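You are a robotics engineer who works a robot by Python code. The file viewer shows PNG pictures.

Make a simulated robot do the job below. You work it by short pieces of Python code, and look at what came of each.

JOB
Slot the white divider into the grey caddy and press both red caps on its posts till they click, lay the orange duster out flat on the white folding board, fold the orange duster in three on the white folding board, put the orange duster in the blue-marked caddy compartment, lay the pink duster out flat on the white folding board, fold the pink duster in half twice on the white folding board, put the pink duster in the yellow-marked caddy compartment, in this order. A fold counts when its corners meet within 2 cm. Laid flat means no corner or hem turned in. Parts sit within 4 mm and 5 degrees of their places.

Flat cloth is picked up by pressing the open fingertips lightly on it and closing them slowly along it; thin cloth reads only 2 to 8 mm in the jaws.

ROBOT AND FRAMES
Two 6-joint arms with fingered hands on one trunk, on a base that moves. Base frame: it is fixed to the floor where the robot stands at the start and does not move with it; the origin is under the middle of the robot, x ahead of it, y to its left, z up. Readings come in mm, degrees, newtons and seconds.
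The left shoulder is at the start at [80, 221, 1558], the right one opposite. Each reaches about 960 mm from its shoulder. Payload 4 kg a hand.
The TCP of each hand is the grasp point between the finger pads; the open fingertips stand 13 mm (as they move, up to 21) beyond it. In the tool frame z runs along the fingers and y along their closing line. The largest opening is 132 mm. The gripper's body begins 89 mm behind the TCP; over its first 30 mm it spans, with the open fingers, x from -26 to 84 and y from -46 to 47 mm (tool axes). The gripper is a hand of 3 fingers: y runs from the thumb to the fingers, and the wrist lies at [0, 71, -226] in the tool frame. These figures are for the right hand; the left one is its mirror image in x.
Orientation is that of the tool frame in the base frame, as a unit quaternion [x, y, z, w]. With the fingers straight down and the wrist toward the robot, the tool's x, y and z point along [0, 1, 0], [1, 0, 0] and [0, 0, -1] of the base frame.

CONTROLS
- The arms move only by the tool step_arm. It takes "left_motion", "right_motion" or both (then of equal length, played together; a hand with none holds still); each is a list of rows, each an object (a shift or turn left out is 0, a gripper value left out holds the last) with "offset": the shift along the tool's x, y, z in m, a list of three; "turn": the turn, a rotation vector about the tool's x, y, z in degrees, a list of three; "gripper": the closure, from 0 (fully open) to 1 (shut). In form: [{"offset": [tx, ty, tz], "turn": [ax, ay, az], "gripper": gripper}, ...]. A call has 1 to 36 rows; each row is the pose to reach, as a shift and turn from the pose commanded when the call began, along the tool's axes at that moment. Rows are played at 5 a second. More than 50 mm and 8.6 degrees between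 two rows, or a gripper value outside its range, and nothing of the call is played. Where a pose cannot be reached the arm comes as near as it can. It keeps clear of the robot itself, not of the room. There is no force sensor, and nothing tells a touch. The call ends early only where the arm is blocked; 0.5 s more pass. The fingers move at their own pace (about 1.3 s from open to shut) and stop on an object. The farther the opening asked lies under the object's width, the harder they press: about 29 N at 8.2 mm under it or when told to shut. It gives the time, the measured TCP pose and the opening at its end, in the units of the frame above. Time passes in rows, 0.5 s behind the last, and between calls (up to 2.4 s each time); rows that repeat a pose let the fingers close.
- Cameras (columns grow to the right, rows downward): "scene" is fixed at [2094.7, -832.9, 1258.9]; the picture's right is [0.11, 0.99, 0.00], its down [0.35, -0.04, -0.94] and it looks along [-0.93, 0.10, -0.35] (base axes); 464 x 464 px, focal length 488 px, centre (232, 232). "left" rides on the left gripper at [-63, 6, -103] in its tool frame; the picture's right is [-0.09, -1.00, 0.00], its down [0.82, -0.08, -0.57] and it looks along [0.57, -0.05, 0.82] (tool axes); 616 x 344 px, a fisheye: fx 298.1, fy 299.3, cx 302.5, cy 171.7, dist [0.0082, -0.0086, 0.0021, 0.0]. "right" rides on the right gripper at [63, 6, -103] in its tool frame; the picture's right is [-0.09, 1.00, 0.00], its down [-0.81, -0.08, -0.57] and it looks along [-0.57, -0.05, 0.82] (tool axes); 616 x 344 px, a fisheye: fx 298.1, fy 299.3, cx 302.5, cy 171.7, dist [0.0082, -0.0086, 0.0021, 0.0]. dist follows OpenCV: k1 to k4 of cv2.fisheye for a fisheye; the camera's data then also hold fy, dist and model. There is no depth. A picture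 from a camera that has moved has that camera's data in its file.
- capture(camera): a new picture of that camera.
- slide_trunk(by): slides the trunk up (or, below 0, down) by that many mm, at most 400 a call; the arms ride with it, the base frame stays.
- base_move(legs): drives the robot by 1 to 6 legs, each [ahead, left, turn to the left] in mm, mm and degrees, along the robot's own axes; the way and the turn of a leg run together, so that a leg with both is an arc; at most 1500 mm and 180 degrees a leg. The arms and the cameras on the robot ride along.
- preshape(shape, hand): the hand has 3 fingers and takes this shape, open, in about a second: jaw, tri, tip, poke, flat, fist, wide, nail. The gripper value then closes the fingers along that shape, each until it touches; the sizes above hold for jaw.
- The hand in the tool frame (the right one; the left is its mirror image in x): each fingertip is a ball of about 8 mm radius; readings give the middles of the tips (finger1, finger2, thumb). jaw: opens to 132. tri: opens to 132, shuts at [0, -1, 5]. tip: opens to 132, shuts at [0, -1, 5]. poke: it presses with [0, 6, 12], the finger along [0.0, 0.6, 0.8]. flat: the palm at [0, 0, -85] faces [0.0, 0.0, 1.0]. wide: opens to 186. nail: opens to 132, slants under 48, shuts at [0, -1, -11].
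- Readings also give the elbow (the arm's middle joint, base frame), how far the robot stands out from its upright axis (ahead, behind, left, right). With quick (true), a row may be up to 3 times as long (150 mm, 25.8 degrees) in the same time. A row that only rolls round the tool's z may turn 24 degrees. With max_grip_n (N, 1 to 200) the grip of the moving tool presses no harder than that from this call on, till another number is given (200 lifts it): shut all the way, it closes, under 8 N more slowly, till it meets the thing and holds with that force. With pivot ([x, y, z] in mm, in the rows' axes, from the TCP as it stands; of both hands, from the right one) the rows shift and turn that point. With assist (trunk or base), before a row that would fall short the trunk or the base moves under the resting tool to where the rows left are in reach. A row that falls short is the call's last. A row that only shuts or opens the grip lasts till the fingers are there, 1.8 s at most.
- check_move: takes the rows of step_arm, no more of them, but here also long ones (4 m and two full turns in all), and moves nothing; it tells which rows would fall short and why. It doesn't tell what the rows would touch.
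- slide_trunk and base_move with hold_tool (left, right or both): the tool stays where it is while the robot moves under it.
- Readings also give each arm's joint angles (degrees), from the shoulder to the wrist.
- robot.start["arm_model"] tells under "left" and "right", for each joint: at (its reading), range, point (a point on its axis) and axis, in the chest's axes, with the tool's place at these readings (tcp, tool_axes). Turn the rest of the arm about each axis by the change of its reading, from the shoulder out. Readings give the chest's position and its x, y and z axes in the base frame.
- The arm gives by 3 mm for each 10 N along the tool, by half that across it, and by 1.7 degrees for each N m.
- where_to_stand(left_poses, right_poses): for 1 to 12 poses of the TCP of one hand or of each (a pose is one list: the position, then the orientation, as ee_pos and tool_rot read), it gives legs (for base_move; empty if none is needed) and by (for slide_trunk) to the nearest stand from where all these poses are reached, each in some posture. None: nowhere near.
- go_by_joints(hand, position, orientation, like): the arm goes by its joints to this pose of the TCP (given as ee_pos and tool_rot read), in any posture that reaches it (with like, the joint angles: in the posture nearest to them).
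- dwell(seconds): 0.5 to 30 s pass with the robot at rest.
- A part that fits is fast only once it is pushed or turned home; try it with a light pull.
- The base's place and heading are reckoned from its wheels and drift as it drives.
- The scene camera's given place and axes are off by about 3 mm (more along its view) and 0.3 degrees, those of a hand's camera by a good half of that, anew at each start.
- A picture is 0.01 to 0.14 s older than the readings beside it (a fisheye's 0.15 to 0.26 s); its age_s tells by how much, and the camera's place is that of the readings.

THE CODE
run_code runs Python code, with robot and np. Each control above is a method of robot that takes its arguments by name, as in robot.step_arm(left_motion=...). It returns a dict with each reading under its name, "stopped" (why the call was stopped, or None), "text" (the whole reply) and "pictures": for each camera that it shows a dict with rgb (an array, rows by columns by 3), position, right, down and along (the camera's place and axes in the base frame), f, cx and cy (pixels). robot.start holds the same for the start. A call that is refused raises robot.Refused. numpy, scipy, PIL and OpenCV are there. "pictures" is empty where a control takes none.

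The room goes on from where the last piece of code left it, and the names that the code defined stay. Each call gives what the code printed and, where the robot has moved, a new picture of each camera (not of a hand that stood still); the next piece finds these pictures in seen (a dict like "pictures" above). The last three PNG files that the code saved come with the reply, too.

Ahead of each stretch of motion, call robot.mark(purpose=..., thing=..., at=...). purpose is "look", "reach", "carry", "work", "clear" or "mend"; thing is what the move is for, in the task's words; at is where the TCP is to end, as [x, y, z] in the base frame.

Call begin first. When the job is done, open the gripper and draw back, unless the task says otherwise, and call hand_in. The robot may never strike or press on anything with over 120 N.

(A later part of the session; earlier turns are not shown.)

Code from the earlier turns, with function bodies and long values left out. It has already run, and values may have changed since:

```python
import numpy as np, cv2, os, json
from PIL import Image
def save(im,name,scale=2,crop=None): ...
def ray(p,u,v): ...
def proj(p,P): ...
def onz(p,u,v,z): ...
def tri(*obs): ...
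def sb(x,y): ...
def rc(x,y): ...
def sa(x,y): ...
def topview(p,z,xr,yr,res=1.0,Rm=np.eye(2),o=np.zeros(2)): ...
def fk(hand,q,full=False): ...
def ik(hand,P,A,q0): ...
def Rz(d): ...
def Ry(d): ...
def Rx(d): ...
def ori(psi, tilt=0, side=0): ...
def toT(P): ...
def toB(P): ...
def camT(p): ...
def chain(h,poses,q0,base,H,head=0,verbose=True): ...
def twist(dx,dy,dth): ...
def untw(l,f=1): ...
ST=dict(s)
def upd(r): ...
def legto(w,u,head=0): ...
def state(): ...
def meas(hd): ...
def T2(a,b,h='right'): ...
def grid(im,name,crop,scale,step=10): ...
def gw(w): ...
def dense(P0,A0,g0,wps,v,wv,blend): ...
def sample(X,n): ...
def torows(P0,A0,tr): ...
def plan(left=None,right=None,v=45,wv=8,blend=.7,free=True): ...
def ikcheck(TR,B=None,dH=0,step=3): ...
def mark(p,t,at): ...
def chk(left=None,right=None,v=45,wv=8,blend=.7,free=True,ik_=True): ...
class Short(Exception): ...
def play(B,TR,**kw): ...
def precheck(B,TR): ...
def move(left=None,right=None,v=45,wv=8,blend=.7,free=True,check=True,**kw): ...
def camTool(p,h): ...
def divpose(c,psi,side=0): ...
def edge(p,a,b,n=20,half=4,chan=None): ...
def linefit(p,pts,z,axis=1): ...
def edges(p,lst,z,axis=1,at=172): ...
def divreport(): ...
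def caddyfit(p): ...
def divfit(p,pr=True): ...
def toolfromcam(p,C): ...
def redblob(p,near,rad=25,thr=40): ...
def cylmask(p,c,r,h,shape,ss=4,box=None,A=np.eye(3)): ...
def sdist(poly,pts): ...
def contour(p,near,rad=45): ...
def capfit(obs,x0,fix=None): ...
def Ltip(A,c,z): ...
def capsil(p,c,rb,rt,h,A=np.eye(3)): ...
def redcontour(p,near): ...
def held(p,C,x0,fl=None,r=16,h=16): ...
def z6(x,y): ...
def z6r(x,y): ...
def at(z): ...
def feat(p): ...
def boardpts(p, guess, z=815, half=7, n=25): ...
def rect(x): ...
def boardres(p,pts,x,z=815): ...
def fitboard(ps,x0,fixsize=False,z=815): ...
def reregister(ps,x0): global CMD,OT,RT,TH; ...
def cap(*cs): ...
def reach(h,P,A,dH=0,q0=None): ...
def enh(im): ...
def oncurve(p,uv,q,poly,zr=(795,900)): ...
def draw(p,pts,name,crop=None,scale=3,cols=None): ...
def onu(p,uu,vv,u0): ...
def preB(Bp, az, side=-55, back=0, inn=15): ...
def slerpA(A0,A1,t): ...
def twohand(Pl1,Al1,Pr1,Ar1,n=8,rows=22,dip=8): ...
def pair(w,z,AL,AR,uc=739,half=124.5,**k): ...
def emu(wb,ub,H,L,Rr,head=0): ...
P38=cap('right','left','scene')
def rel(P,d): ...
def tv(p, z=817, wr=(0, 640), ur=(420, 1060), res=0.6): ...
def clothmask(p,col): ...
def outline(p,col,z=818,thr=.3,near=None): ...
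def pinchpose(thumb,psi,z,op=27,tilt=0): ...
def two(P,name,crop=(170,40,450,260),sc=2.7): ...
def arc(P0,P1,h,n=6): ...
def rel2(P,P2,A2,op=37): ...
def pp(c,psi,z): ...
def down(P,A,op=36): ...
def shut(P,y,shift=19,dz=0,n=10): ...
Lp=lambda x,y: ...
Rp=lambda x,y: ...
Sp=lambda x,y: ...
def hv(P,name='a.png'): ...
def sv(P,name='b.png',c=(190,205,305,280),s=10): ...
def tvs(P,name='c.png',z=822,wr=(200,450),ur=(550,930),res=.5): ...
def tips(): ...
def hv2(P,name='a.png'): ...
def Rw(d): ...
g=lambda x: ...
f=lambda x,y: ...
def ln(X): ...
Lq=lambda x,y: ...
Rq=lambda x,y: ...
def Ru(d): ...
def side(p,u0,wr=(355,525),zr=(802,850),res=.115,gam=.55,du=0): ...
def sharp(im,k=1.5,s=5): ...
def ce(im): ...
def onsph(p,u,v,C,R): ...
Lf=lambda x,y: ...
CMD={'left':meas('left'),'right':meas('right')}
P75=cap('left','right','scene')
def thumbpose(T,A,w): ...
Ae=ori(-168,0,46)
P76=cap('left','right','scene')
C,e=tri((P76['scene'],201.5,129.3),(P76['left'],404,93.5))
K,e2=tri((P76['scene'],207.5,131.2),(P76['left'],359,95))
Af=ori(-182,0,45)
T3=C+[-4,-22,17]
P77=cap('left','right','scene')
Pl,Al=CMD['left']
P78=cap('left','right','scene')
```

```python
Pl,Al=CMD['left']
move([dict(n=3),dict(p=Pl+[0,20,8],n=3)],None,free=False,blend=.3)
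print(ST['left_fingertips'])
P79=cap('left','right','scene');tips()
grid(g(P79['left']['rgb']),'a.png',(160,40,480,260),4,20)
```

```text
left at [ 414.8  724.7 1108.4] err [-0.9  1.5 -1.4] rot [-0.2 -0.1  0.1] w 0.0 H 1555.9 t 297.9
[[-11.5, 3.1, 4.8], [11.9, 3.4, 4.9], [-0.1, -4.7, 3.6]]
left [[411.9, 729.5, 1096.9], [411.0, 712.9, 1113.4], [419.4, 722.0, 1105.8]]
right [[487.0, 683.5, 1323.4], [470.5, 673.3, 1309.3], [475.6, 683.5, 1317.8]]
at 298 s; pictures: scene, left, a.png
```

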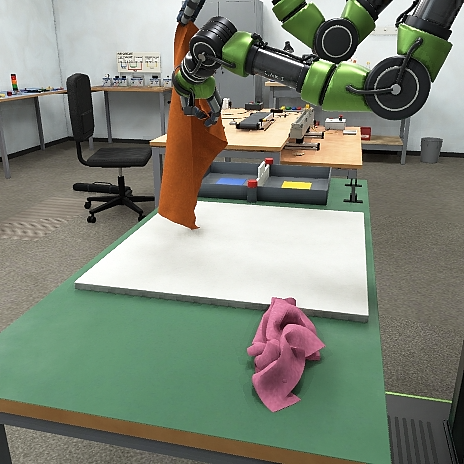

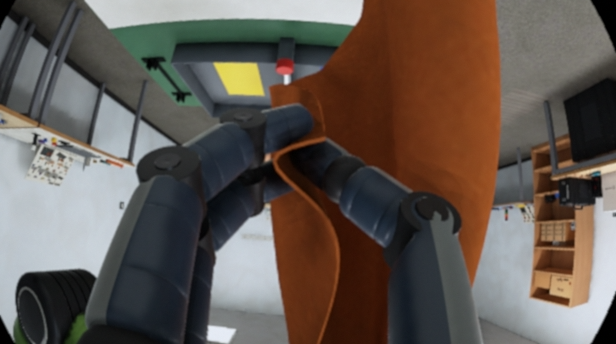

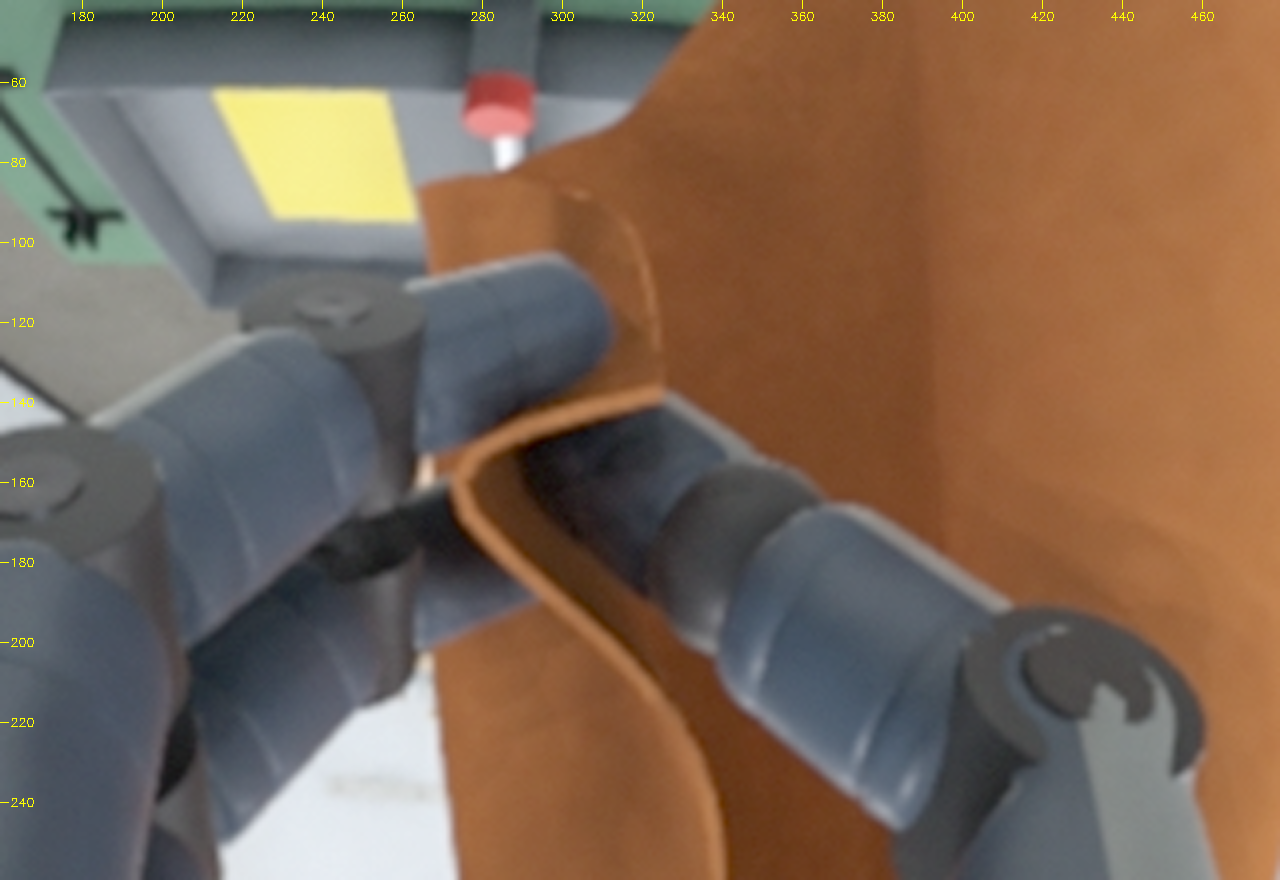

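```python
ALs=ori(-174,-5);ARs=ori(-152)
CMD['right']=meas('right')
L,Rr=twohand([545,860,1285],ALs,[545,620,1285],ARs,rows=22,dip=5)
print(reach('left',[545,860,1285],ALs),reach('right',[545,620,1285],ARs))
mark('carry','orange duster',[545,860,1285])
move(L,Rr,free=['right'],blend=1.)
robot.dwell(seconds=.5)
P80=cap('left','right','scene');tips();hv2(P80)
grid(g(P80['scene']['rgb']),'b.png',(90,0,250,260),4.5,10)
```

```text
([-11.0, 43.0, 0.0, 87.0, -12.0, -87.0, -168.0], 0.0) ([-7.0, 47.0, 0.0, 82.0, 13.0, -90.0, 164.0], 0.0)
  left at [ 545.2  859.7 1283.2] err [ 0.2 -0.3 -1.8] rot [-0.3 -0.2 -0.3] w 0.0 H 1558.0 t 304.5
  right at [ 545.5  619.8 1284. ] err [ 0.5 -0.2 -1. ] rot [-0.4 -0.   0.1] w 0.0 H 1558.0 t 304.5
left [[541.9, 871.5, 1279.2], [542.9, 847.6, 1276.2], [550.2, 860.3, 1280.0]]
right [[550.6, 609.1, 1280.4], [537.0, 628.7, 1276.5], [548.1, 621.8, 1280.9]]
at 306 s; pictures: scene, right, left, a.png, b.png
```

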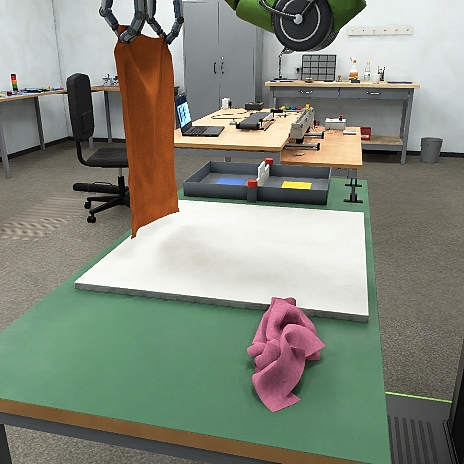

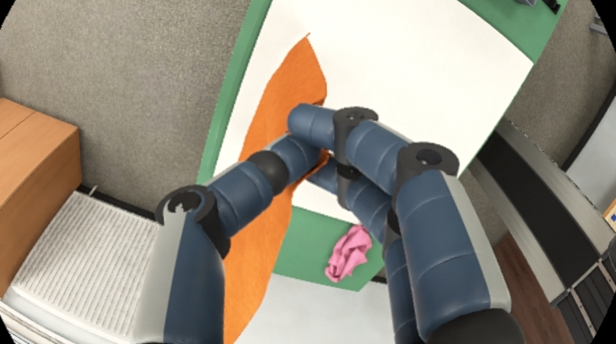

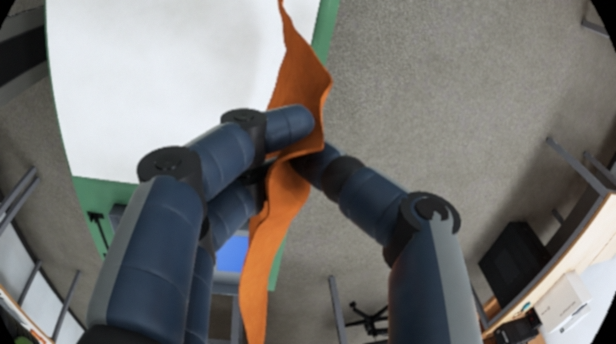

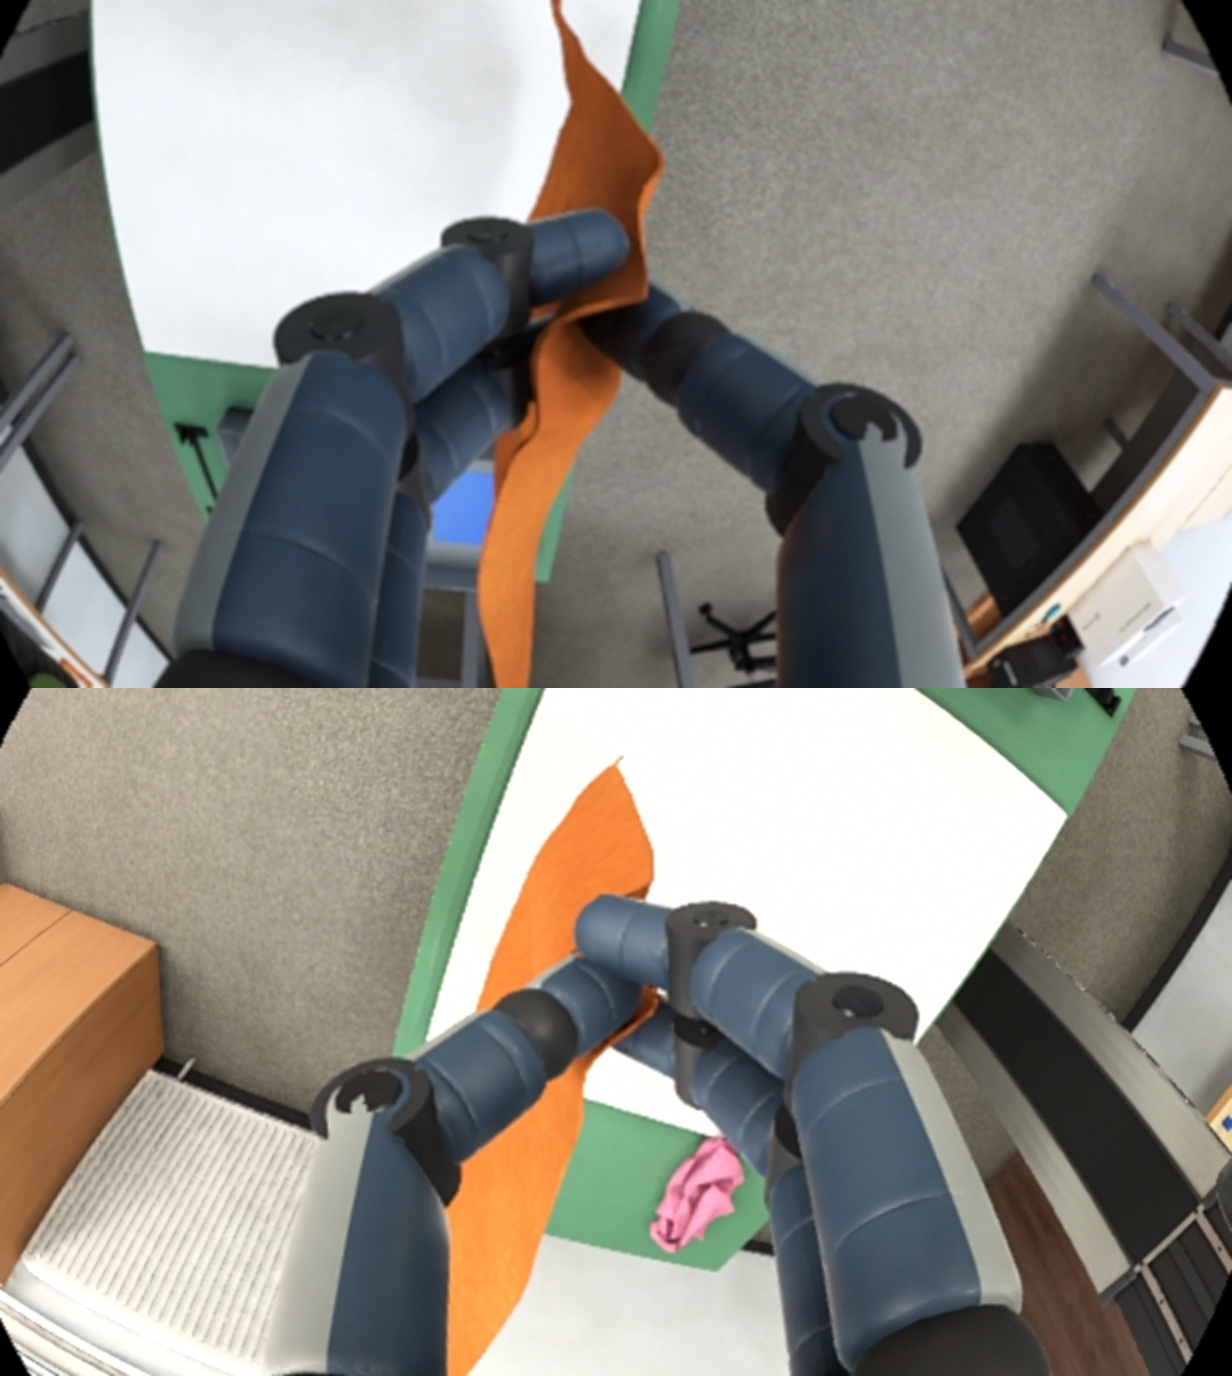

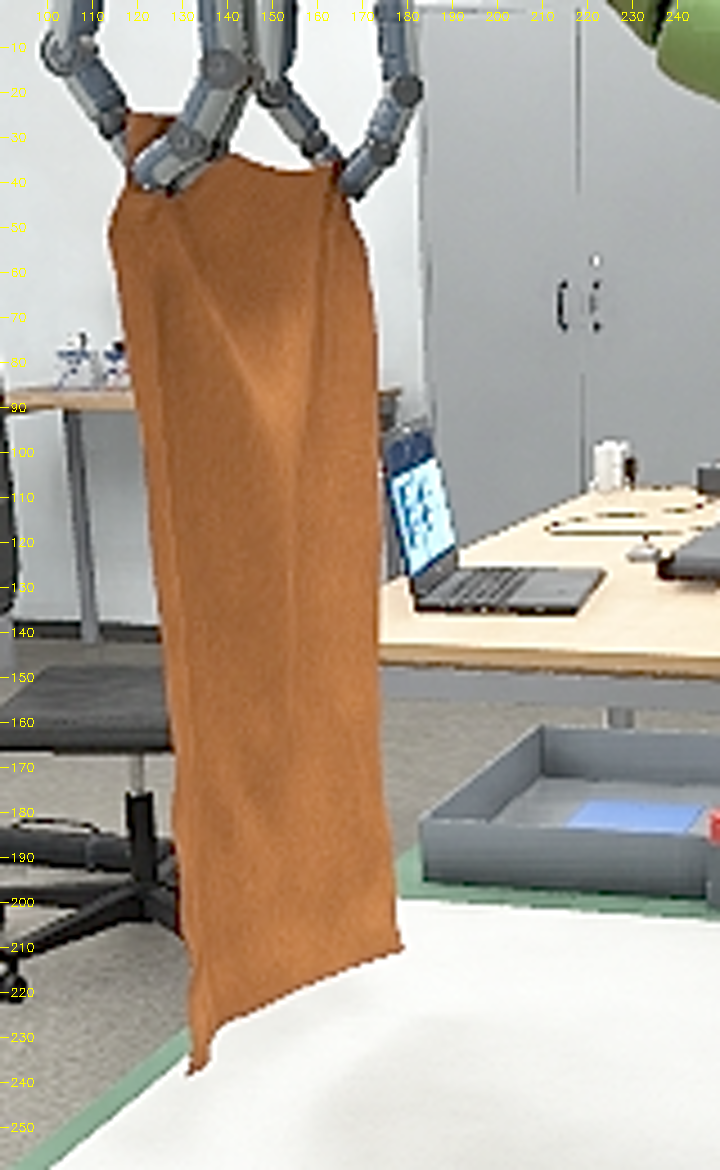

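```python
print(onu(P80['scene'],131.5,238,885),onu(P80['scene'],179,210,605),tri((P80['scene'],179,210),(P80['right'],311,35)))
zt=1285-(min(onu(P80['scene'],131.5,238,885)[2],onu(P80['scene'],179,210,605)[2])-817); print(zt)
ALe=ori(-172);ARe=ori(-150)
pth=[(552,zt+8,862,618),(500,zt-25,863,617),(300,1035,863,617),(125,862,863,617),(90,838,863,617)]
L=[dict(p=[w,ul,z],A=slerpA(ALs,ALe,i/4)) for i,(w,z,ul,ur) in enumerate(pth)]
Rr=[dict(p=[w,ur,z],A=slerpA(ARs,ARe,i/4)) for i,(w,z,ul,ur) in enumerate(pth)]
for x in(L,Rr): x[-1]['v']=14; x[0]['v']=15; x[1]['v']=20
mark('carry','orange duster',[90,863,838])
move(L,Rr,free=False,v=32,blend=.7)
P81=cap('left','right','scene');tips();hv2(P81)
sv(P81,c=(130,190,350,320),s=6)
```

```text
[551.3 885.  856.5] [534.9 605.  836.7] (array([522.7, 633.6, 846.8]), [1.8, 1.8])
1265.2784613903889
left 26 rows; end q [ -39.  -29.    0.  100.  -39.  -48. -113.] short: []
right 26 rows; end q [-26. -31.   0. 101.   6. -30. 172.] short: [(23, 1, [-25.0, -30.0, 0.0, 102.0, 6.0, -32.0, 172.0]), (25, 3, [-26.0, -31.0, 0.0, 101.0, 6.0, -30.0, 172.0])]
Traceback (most recent call last):
  File "code156", line 10, in <module>
    move(L,Rr,free=False,v=32,blend=.7)
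    ~~~~^^^^^^^^^^^^^^^^^^^^^^^^^^^^^^^
  File "code16", line 31, in move
    ikcheck(TR,step=2); raise Short('not moved: '+t[:800])
                        ^^^^^^^^^^^^^^^^^^^^^^^^^^^^^^^^^^
Short: not moved: right hand would fall short: row 26 (row 26: joint 6 at its end (1 is at the shoulder); short by 5.0 mm and 1.0 degrees; no clear posture reaches the last pose from here; it does with the base 100.0 mm ahead and 0.0 to the left; it does with the tool turned by [-15.0, -2.0, 0.0] degrees about the base axes; with assist the robot looks for a place from which the rows are in reach)
at 306 s; pictures: scene
```

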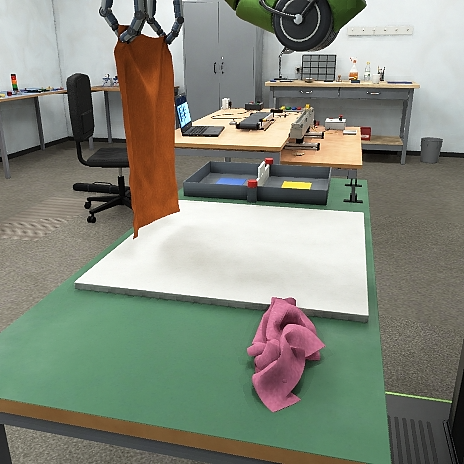

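```python
ARe=ori(-143); zt=1260
pth=[(552,zt+8,862,618),(500,zt-25,863,617),(300,1035,863,617),(125,862,863,617),(90,838,863,617)]
L=[dict(p=[w+10*min(1,i/2),ul,z-(8 if i<2 else 0)],A=slerpA(ALs,ALe,i/4),n=n) for i,((w,z,ul,ur),n) in enumerate(zip(pth,[1.5,3,8,7,3]))]
Rr=[dict(p=[w,ur,z],A=slerpA(ARs,ARe,i/4),n=n) for i,((w,z,ul,ur),n) in enumerate(zip(pth,[1.5,3,8,7,3]))]
move(L,Rr,free=False,blend=.7)
P81=cap('left','right','scene');tips();hv2(P81)
sv(P81,c=(130,190,350,320),s=6)
```

```text
left at [100.9 862.9 836.7] err [ 0.9 -0.1 -1.3] rot [ 0.1 -0.1  0.1] w 0.0 H 1556.1 t 314.8
  right at [ 90.3 615.5 838.7] err [ 0.3 -1.5  0.7] rot [-0.2  0.   0. ] w 0.0 H 1556.1 t 314.8
left [[96.8, 874.6, 833.0], [98.9, 850.1, 831.1], [105.5, 863.7, 833.1]]
right [[96.9, 605.7, 835.0], [80.5, 623.0, 831.3], [92.5, 617.9, 835.6]]
at 315 s; pictures: scene, right, left, a.png, b.png
```

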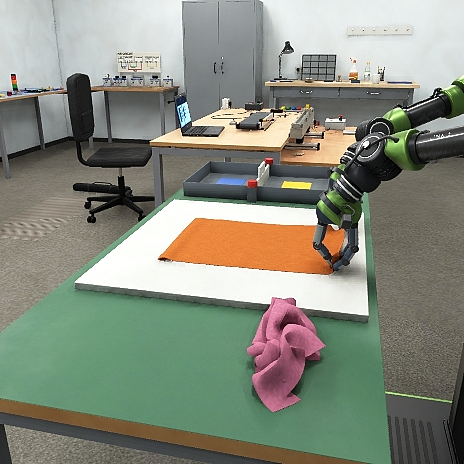

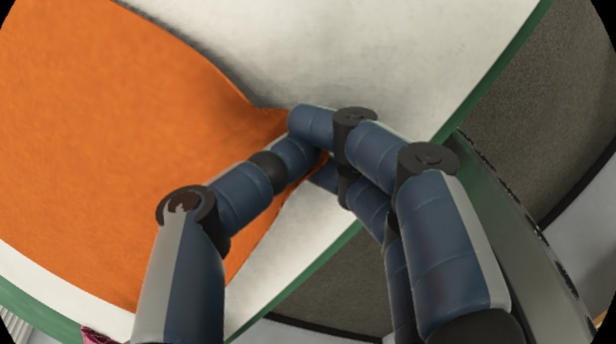

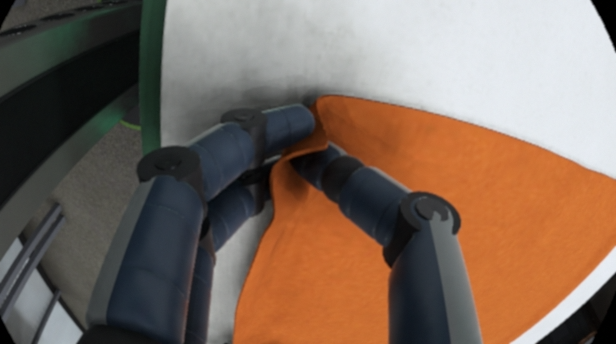

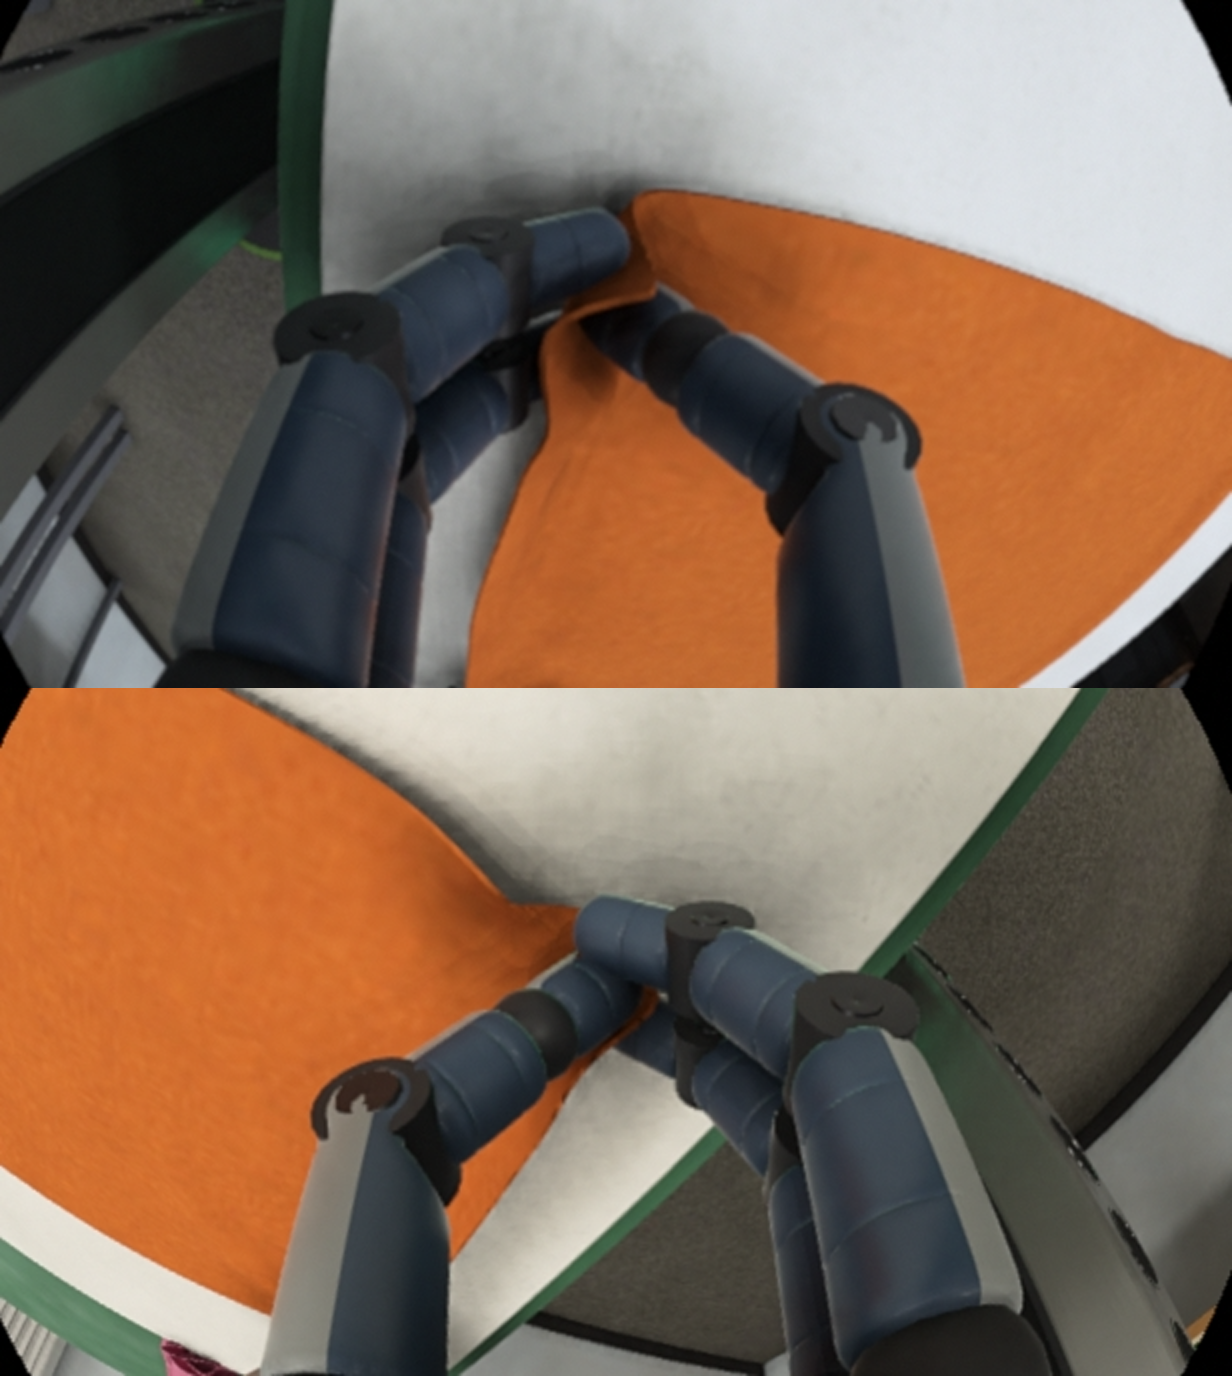

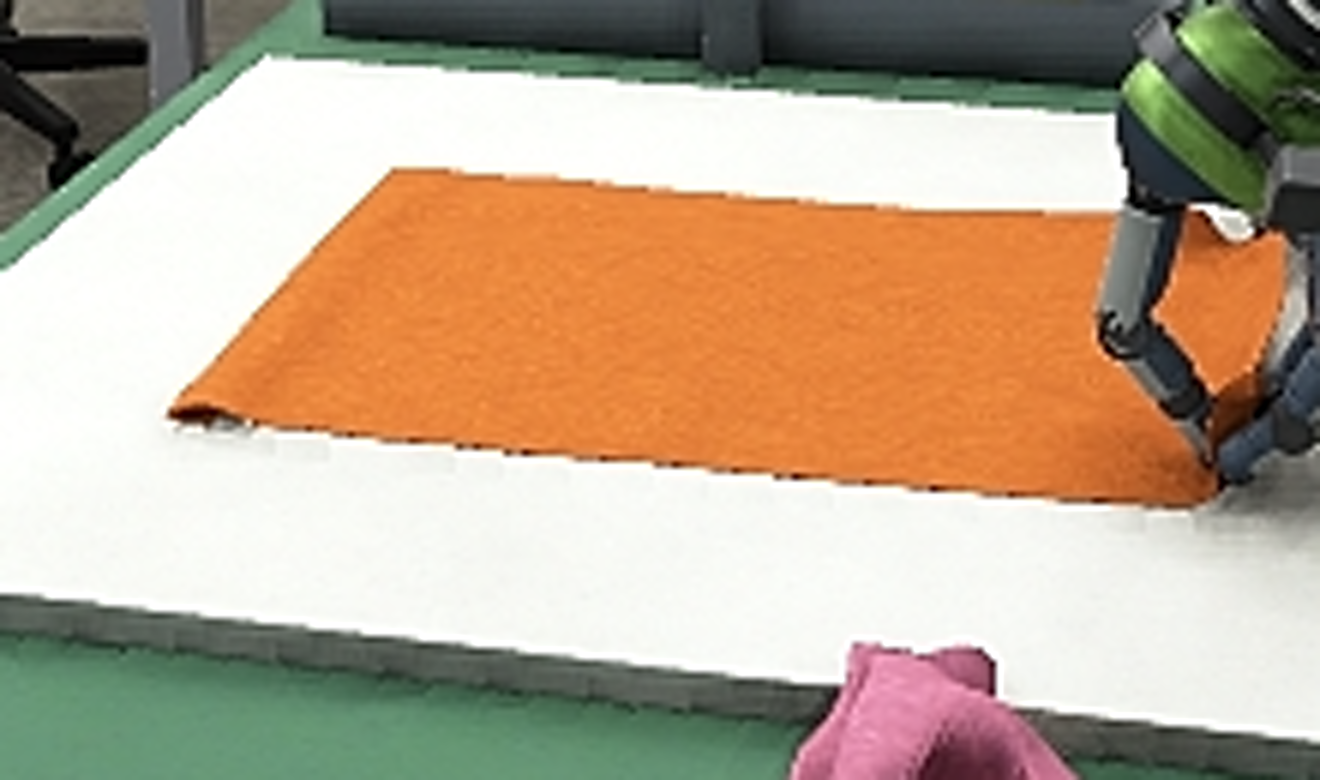

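```python
S=P81['scene'];f=lambda x,y:(130+(x+.5)/6-.5,190+(y+.5)/6-.5)
print(onz(S,*f(167,415),818),onz(S,*f(393,169),818),onz(S,*f(215,420),816),onz(S,*f(1200,507),817))
grid(g(S['rgb']),'a.png',(152,245,182,268),36,2)
Image.fromarray(np.hstack([tv(P81['scene'],817,(40,600),(560,920),.7),tv(P38['scene'],817,(40,600),(560,920),.7)])).save('b.png')
```

```text
[484.8 900.  818. ] [487.6 606.8 818. ] [467.3 896.  816. ] [103.8 890.3 817. ]
at 315 s; pictures: a.png, b.png
```

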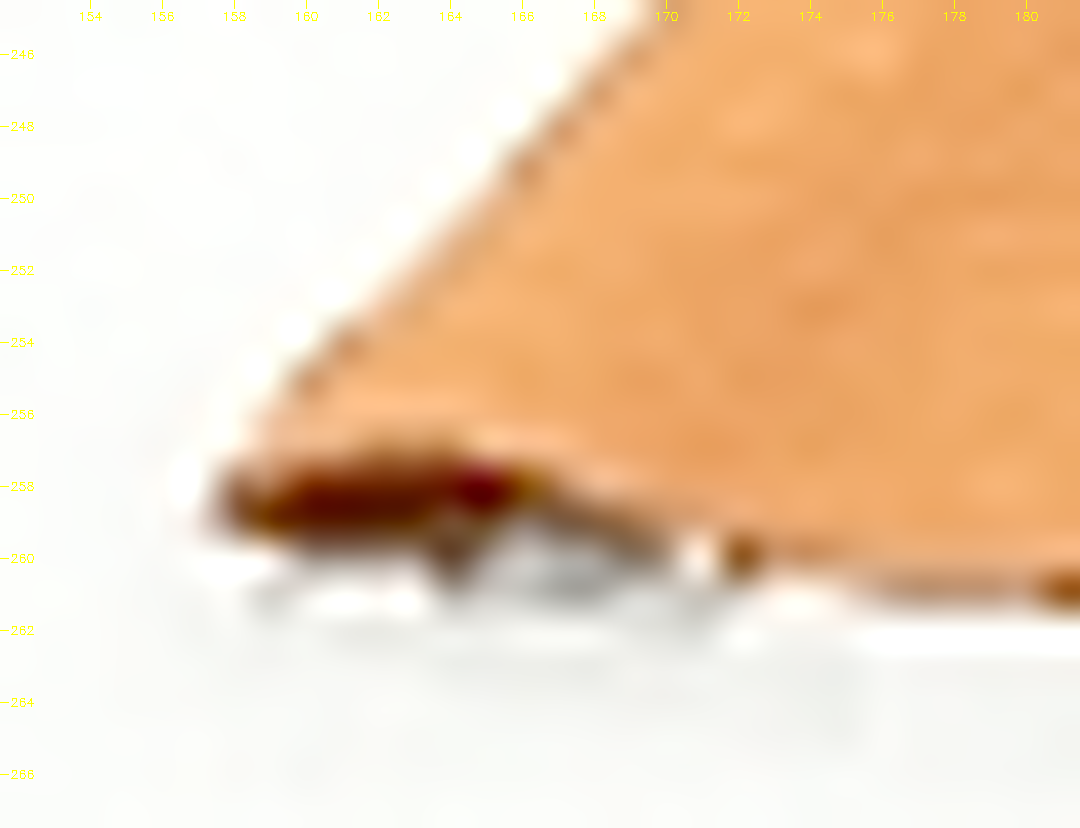

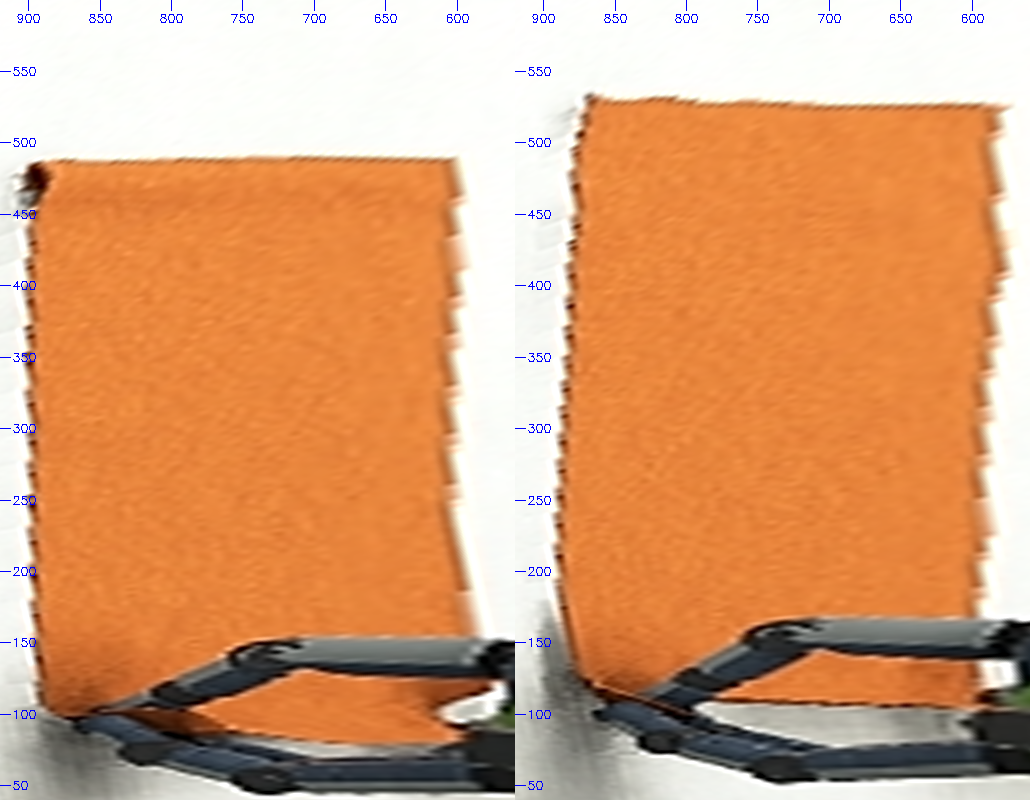

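```python
ALf=Rw(-18)@ori(-172);ARf=Rw(-18)@ori(-148)
print(reach('left',[670,863,1205],ALf),reach('right',[670,617,1205],ARf))
pth=[(150,900,.1,2.5),(330,1090,.4,6),(520,1282,.8,6),(660,1285,1,6),(672,1205,1,4)]
L=[dict(p=[w+5,863,z-6],A=slerpA(ALe,ALf,t),n=n) for w,z,t,n in pth]
Rr=[dict(p=[w,617,z],A=slerpA(ARe,ARf,t),n=n) for w,z,t,n in pth]
mark('mend','orange duster',[677,863,1199])
move(L,Rr,free=False,blend=.8)
P82=cap('left','right','scene');tips();hv2(P82)
grid(g(P82['scene']['rgb']),'b.png',(50,150,200,290),7,10)
```

```text
([-9.0, 50.0, 0.0, 55.0, -17.0, -49.0, -158.0], 0.0) ([-6.0, 51.0, 0.0, 53.0, 19.0, -52.0, 146.0], 0.0)
  left at [ 676.9  863.6 1199.2] err [-0.1  0.6  0.2] rot [ 0.   0.  -0.1] w 0.0 H 1557.0 t 321.5
  right at [ 673.4  618.2 1204.2] err [ 1.4  1.2 -0.8] rot [-0.4  0.1  0. ] w 0.0 H 1557.0 t 321.5
left [[674.2, 875.2, 1194.4], [675.8, 851.4, 1193.2], [680.6, 863.9, 1198.4]]
right [[680.0, 607.9, 1202.5], [667.0, 626.5, 1194.3], [676.2, 619.4, 1201.8]]
at 322 s; pictures: scene, right, left, a.png, b.png
```

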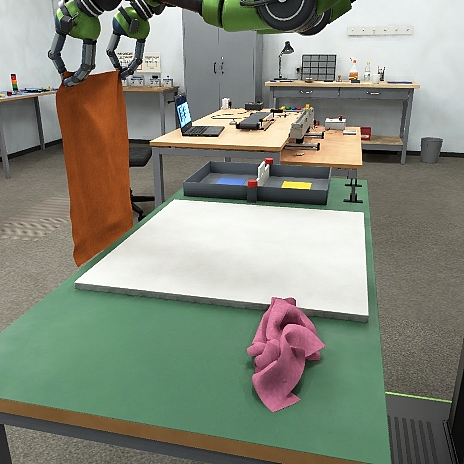

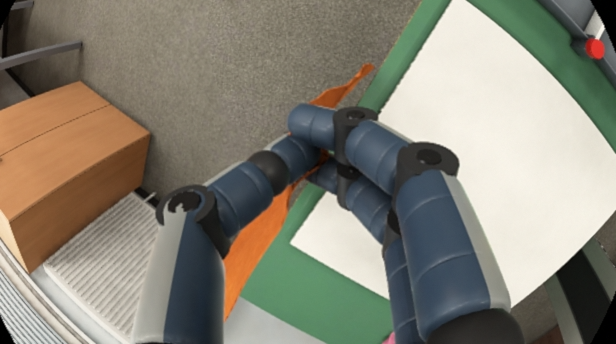

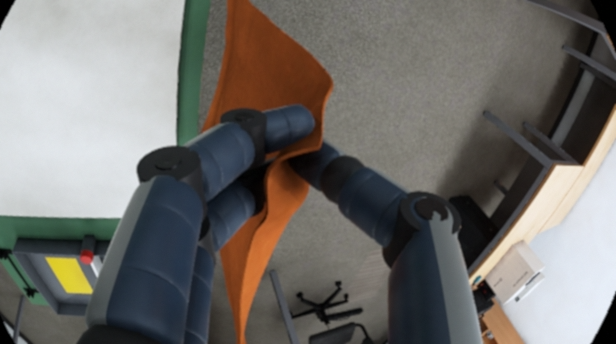

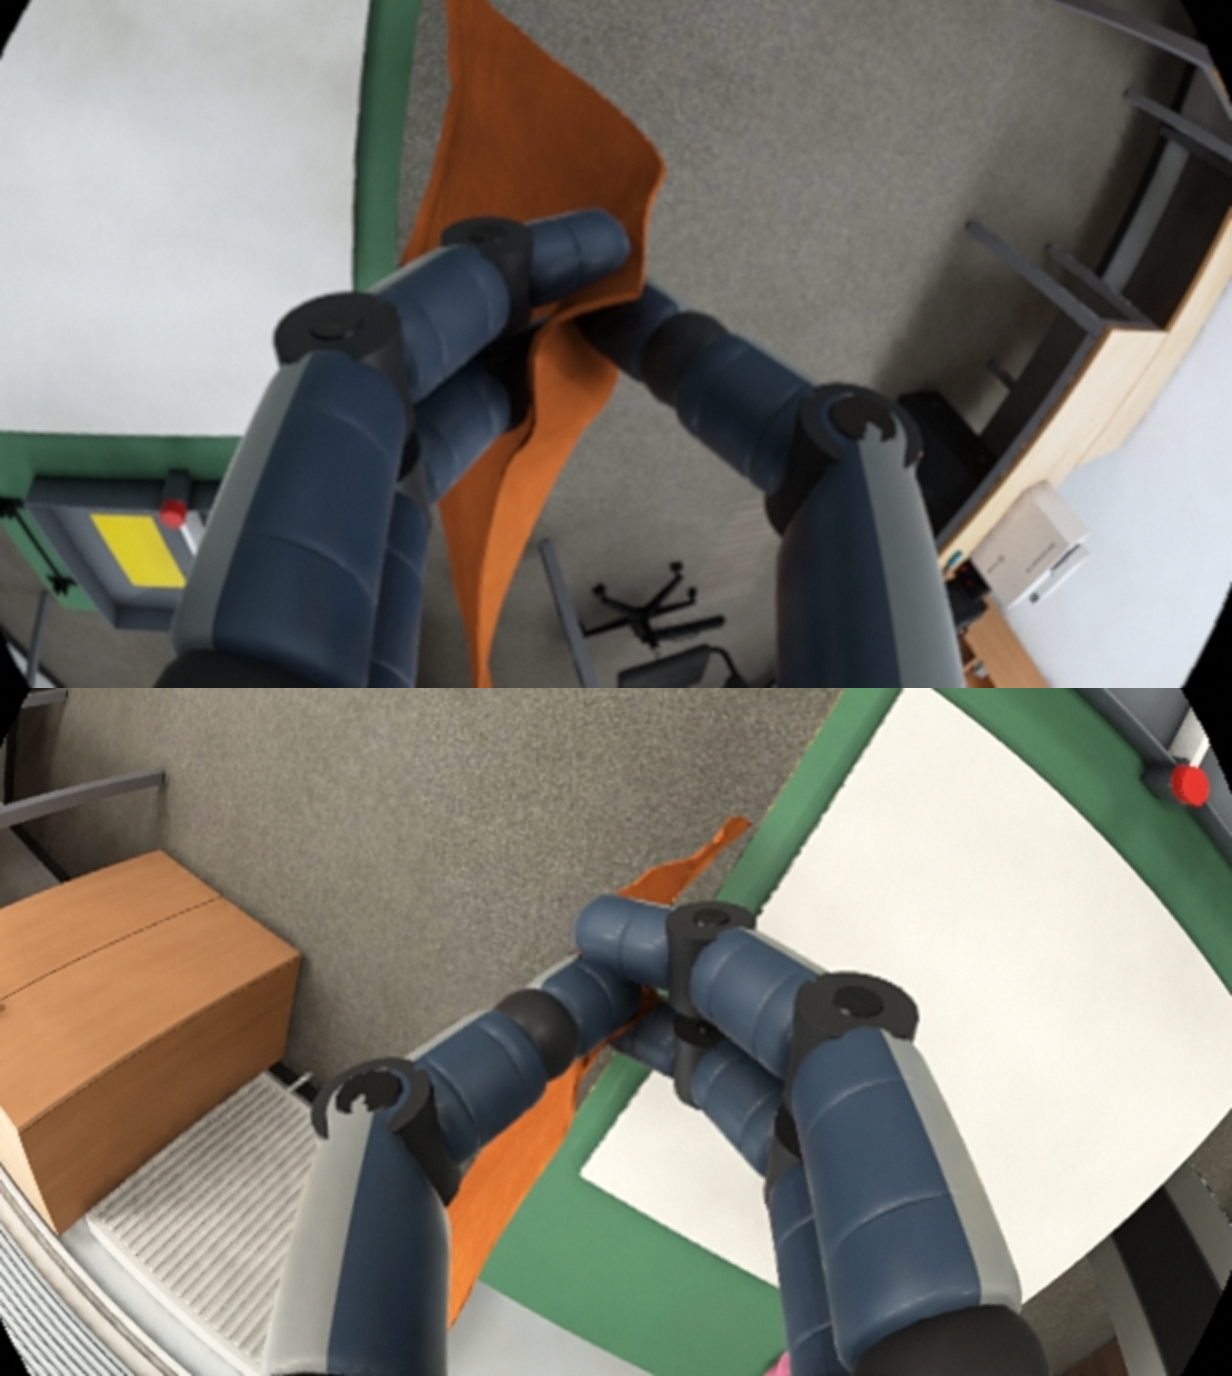

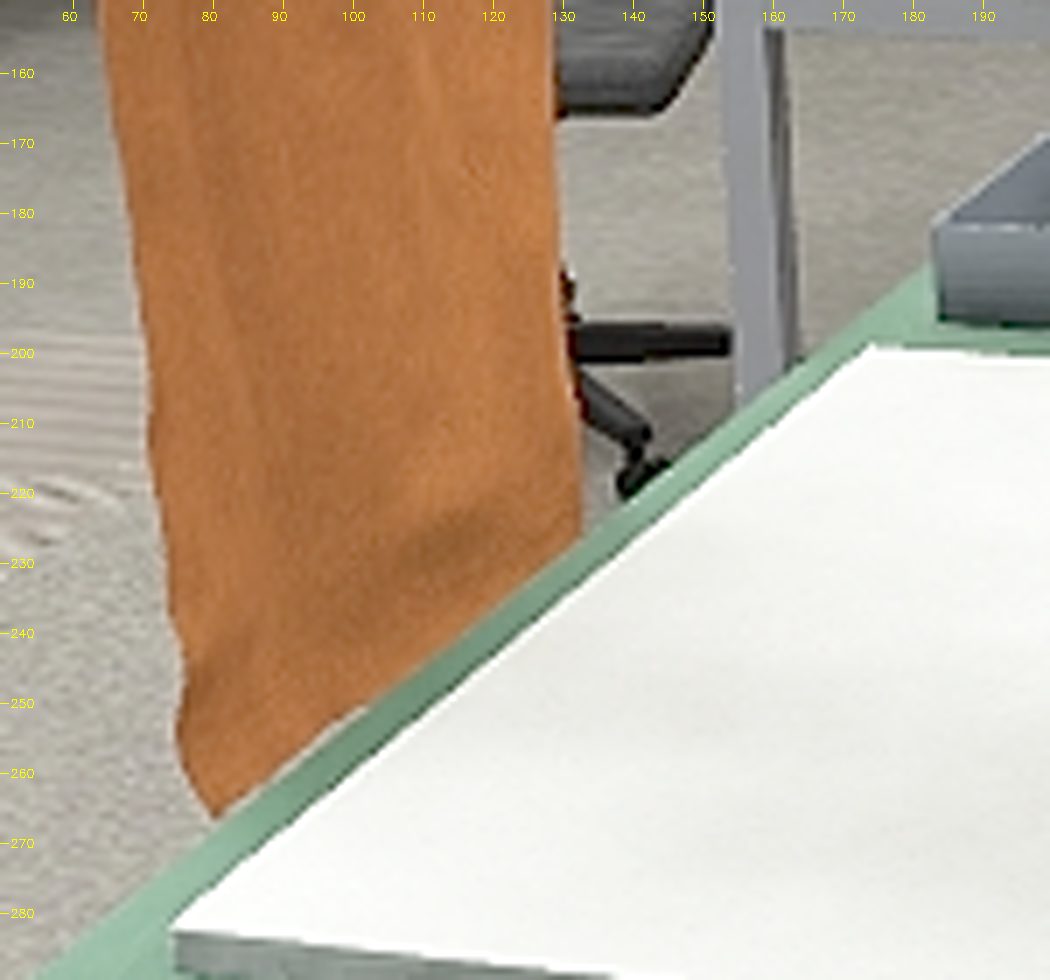

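```python
pth=[(660,1188,1,2),(530,1185,.85,6),(300,1012,.4,8),(125,862,.1,7),(92,838,0,3)]
L=[dict(p=[w+10,863,z-(6 if z>900 else 0)],A=slerpA(ALe,ALf,t),n=n) for w,z,t,n in pth]
Rr=[dict(p=[w,617,z],A=slerpA(ARe,ARf,t),n=n) for w,z,t,n in pth]
mark('carry','orange duster',[102,863,838])
move(L,Rr,free=False,blend=.7)
P83=cap('left','right','scene');tips()
sv(P83,c=(130,190,350,320),s=6)
Image.fromarray(np.hstack([tv(P83['scene'],817,(40,600),(560,920),.7),tv(P83['left'],817,(40,600),(560,920),.7)])).save('a.png')
```

```text
left at [101.3 864.8 836.8] err [-0.7  1.8 -1.2] rot [ 0.  -0.1 -0.3] w 0.0 H 1556.2 t 329.1
  right at [ 93.6 614.5 837.8] err [ 1.6 -2.5 -0.2] rot [-0.2  0.1 -0.1] w 0.0 H 1556.2 t 329.1
left [[97.3, 876.5, 833.1], [99.7, 852.0, 831.7], [104.6, 865.2, 834.9]]
right [[100.2, 604.7, 834.1], [83.8, 622.0, 830.4], [95.4, 615.8, 834.7]]
at 329 s; pictures: scene, right, left, b.png, a.png
```

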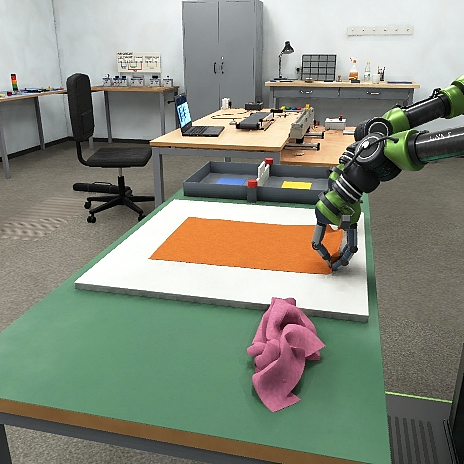

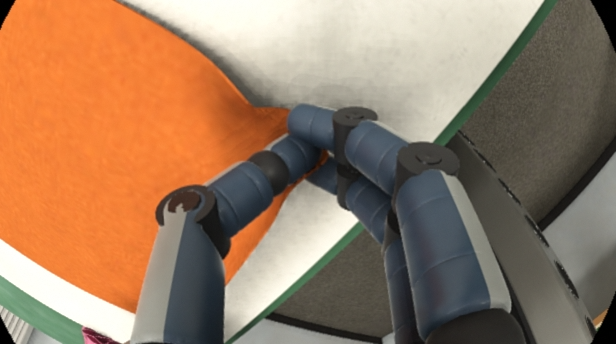

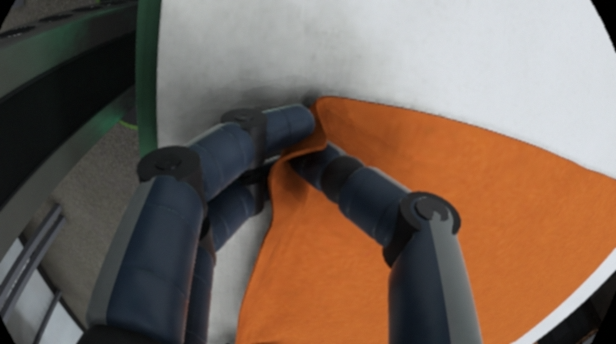

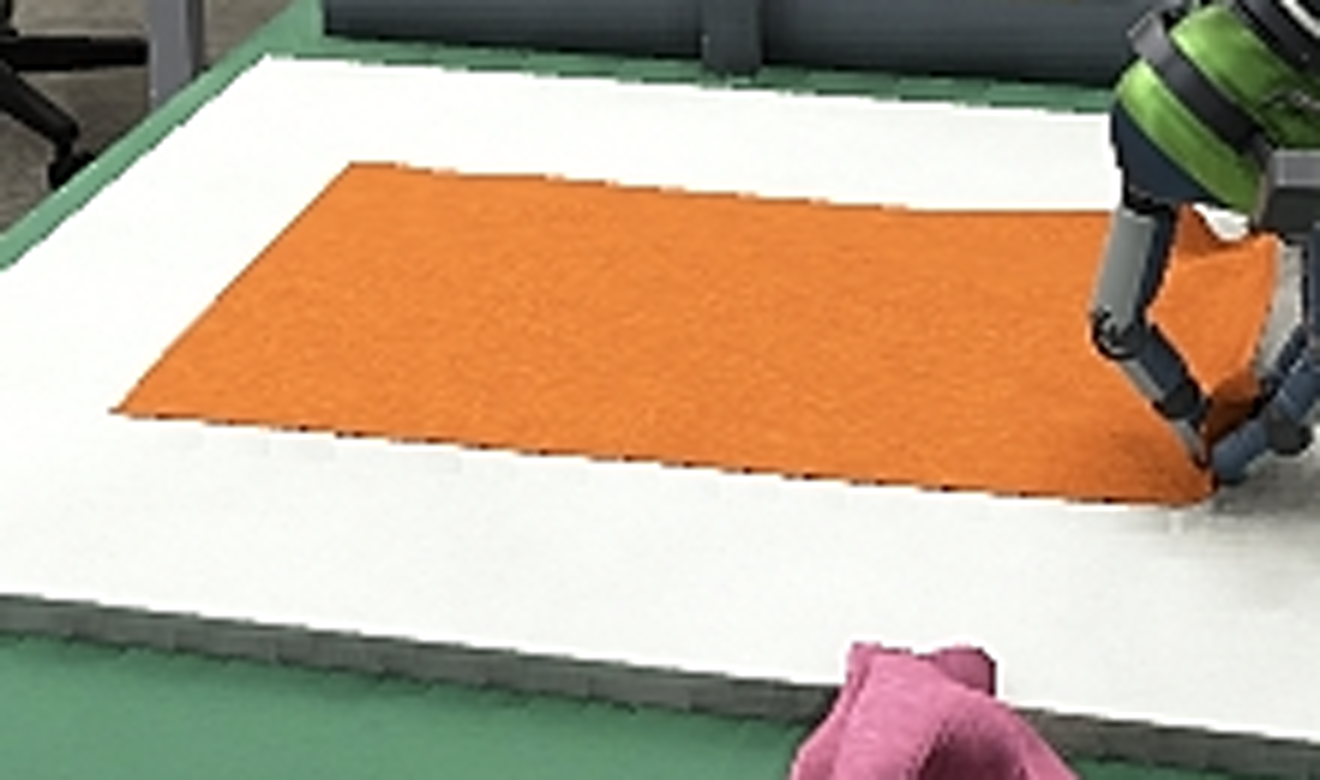

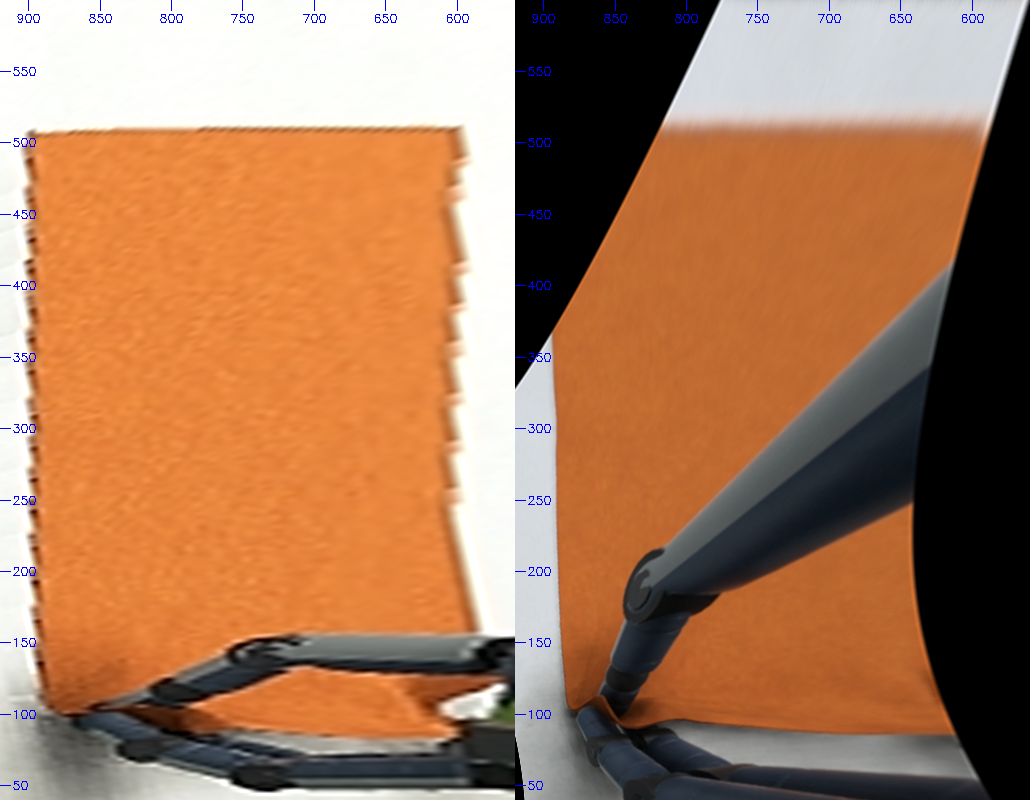

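```python
mark('clear','orange duster',[170,868,890])
L=[dict(p=[84,866,837],g=gw(26),n=3),dict(p=[58,872,837],n=3),dict(p=[60,872,865],n=2),dict(p=[160,868,895],A=ori(-175),g=gw(36),n=4)]
Rr=[dict(p=[78,606,837],g=gw(26),A=ori(-140),n=3),dict(p=[55,596,837],A=ori(-137),n=3),dict(p=[58,596,865],n=2),dict(p=[160,615,895],A=ori(-150),g=gw(36),n=4)]
move(L,Rr,free=False,blend=.5)
P84=cap('left','right','scene');tips()
sv(P84,c=(130,190,370,320),s=5.5)
tvs(P84,'a.png',z=817,wr=(30,560),ur=(550,930),res=.55)
```

```text
left at [159.4 869.3 892.9] err [-0.6  1.3 -2.1] rot [-0.1 -0.   0.3] w 34.8 H 1556.2 t 332.5
  right at [159.6 613.7 894.5] err [-0.4 -1.3 -0.5] rot [-0.4  0.1 -0.2] w 35.2 H 1556.2 t 332.5
left [[132.9, 879.3, 887.8], [134.3, 855.1, 887.9], [186.8, 871.8, 887.8]]
right [[143.7, 590.5, 889.4], [131.2, 610.9, 889.3], [182.8, 627.2, 891.3]]
at 332 s; pictures: scene, right, left, b.png, a.png
```

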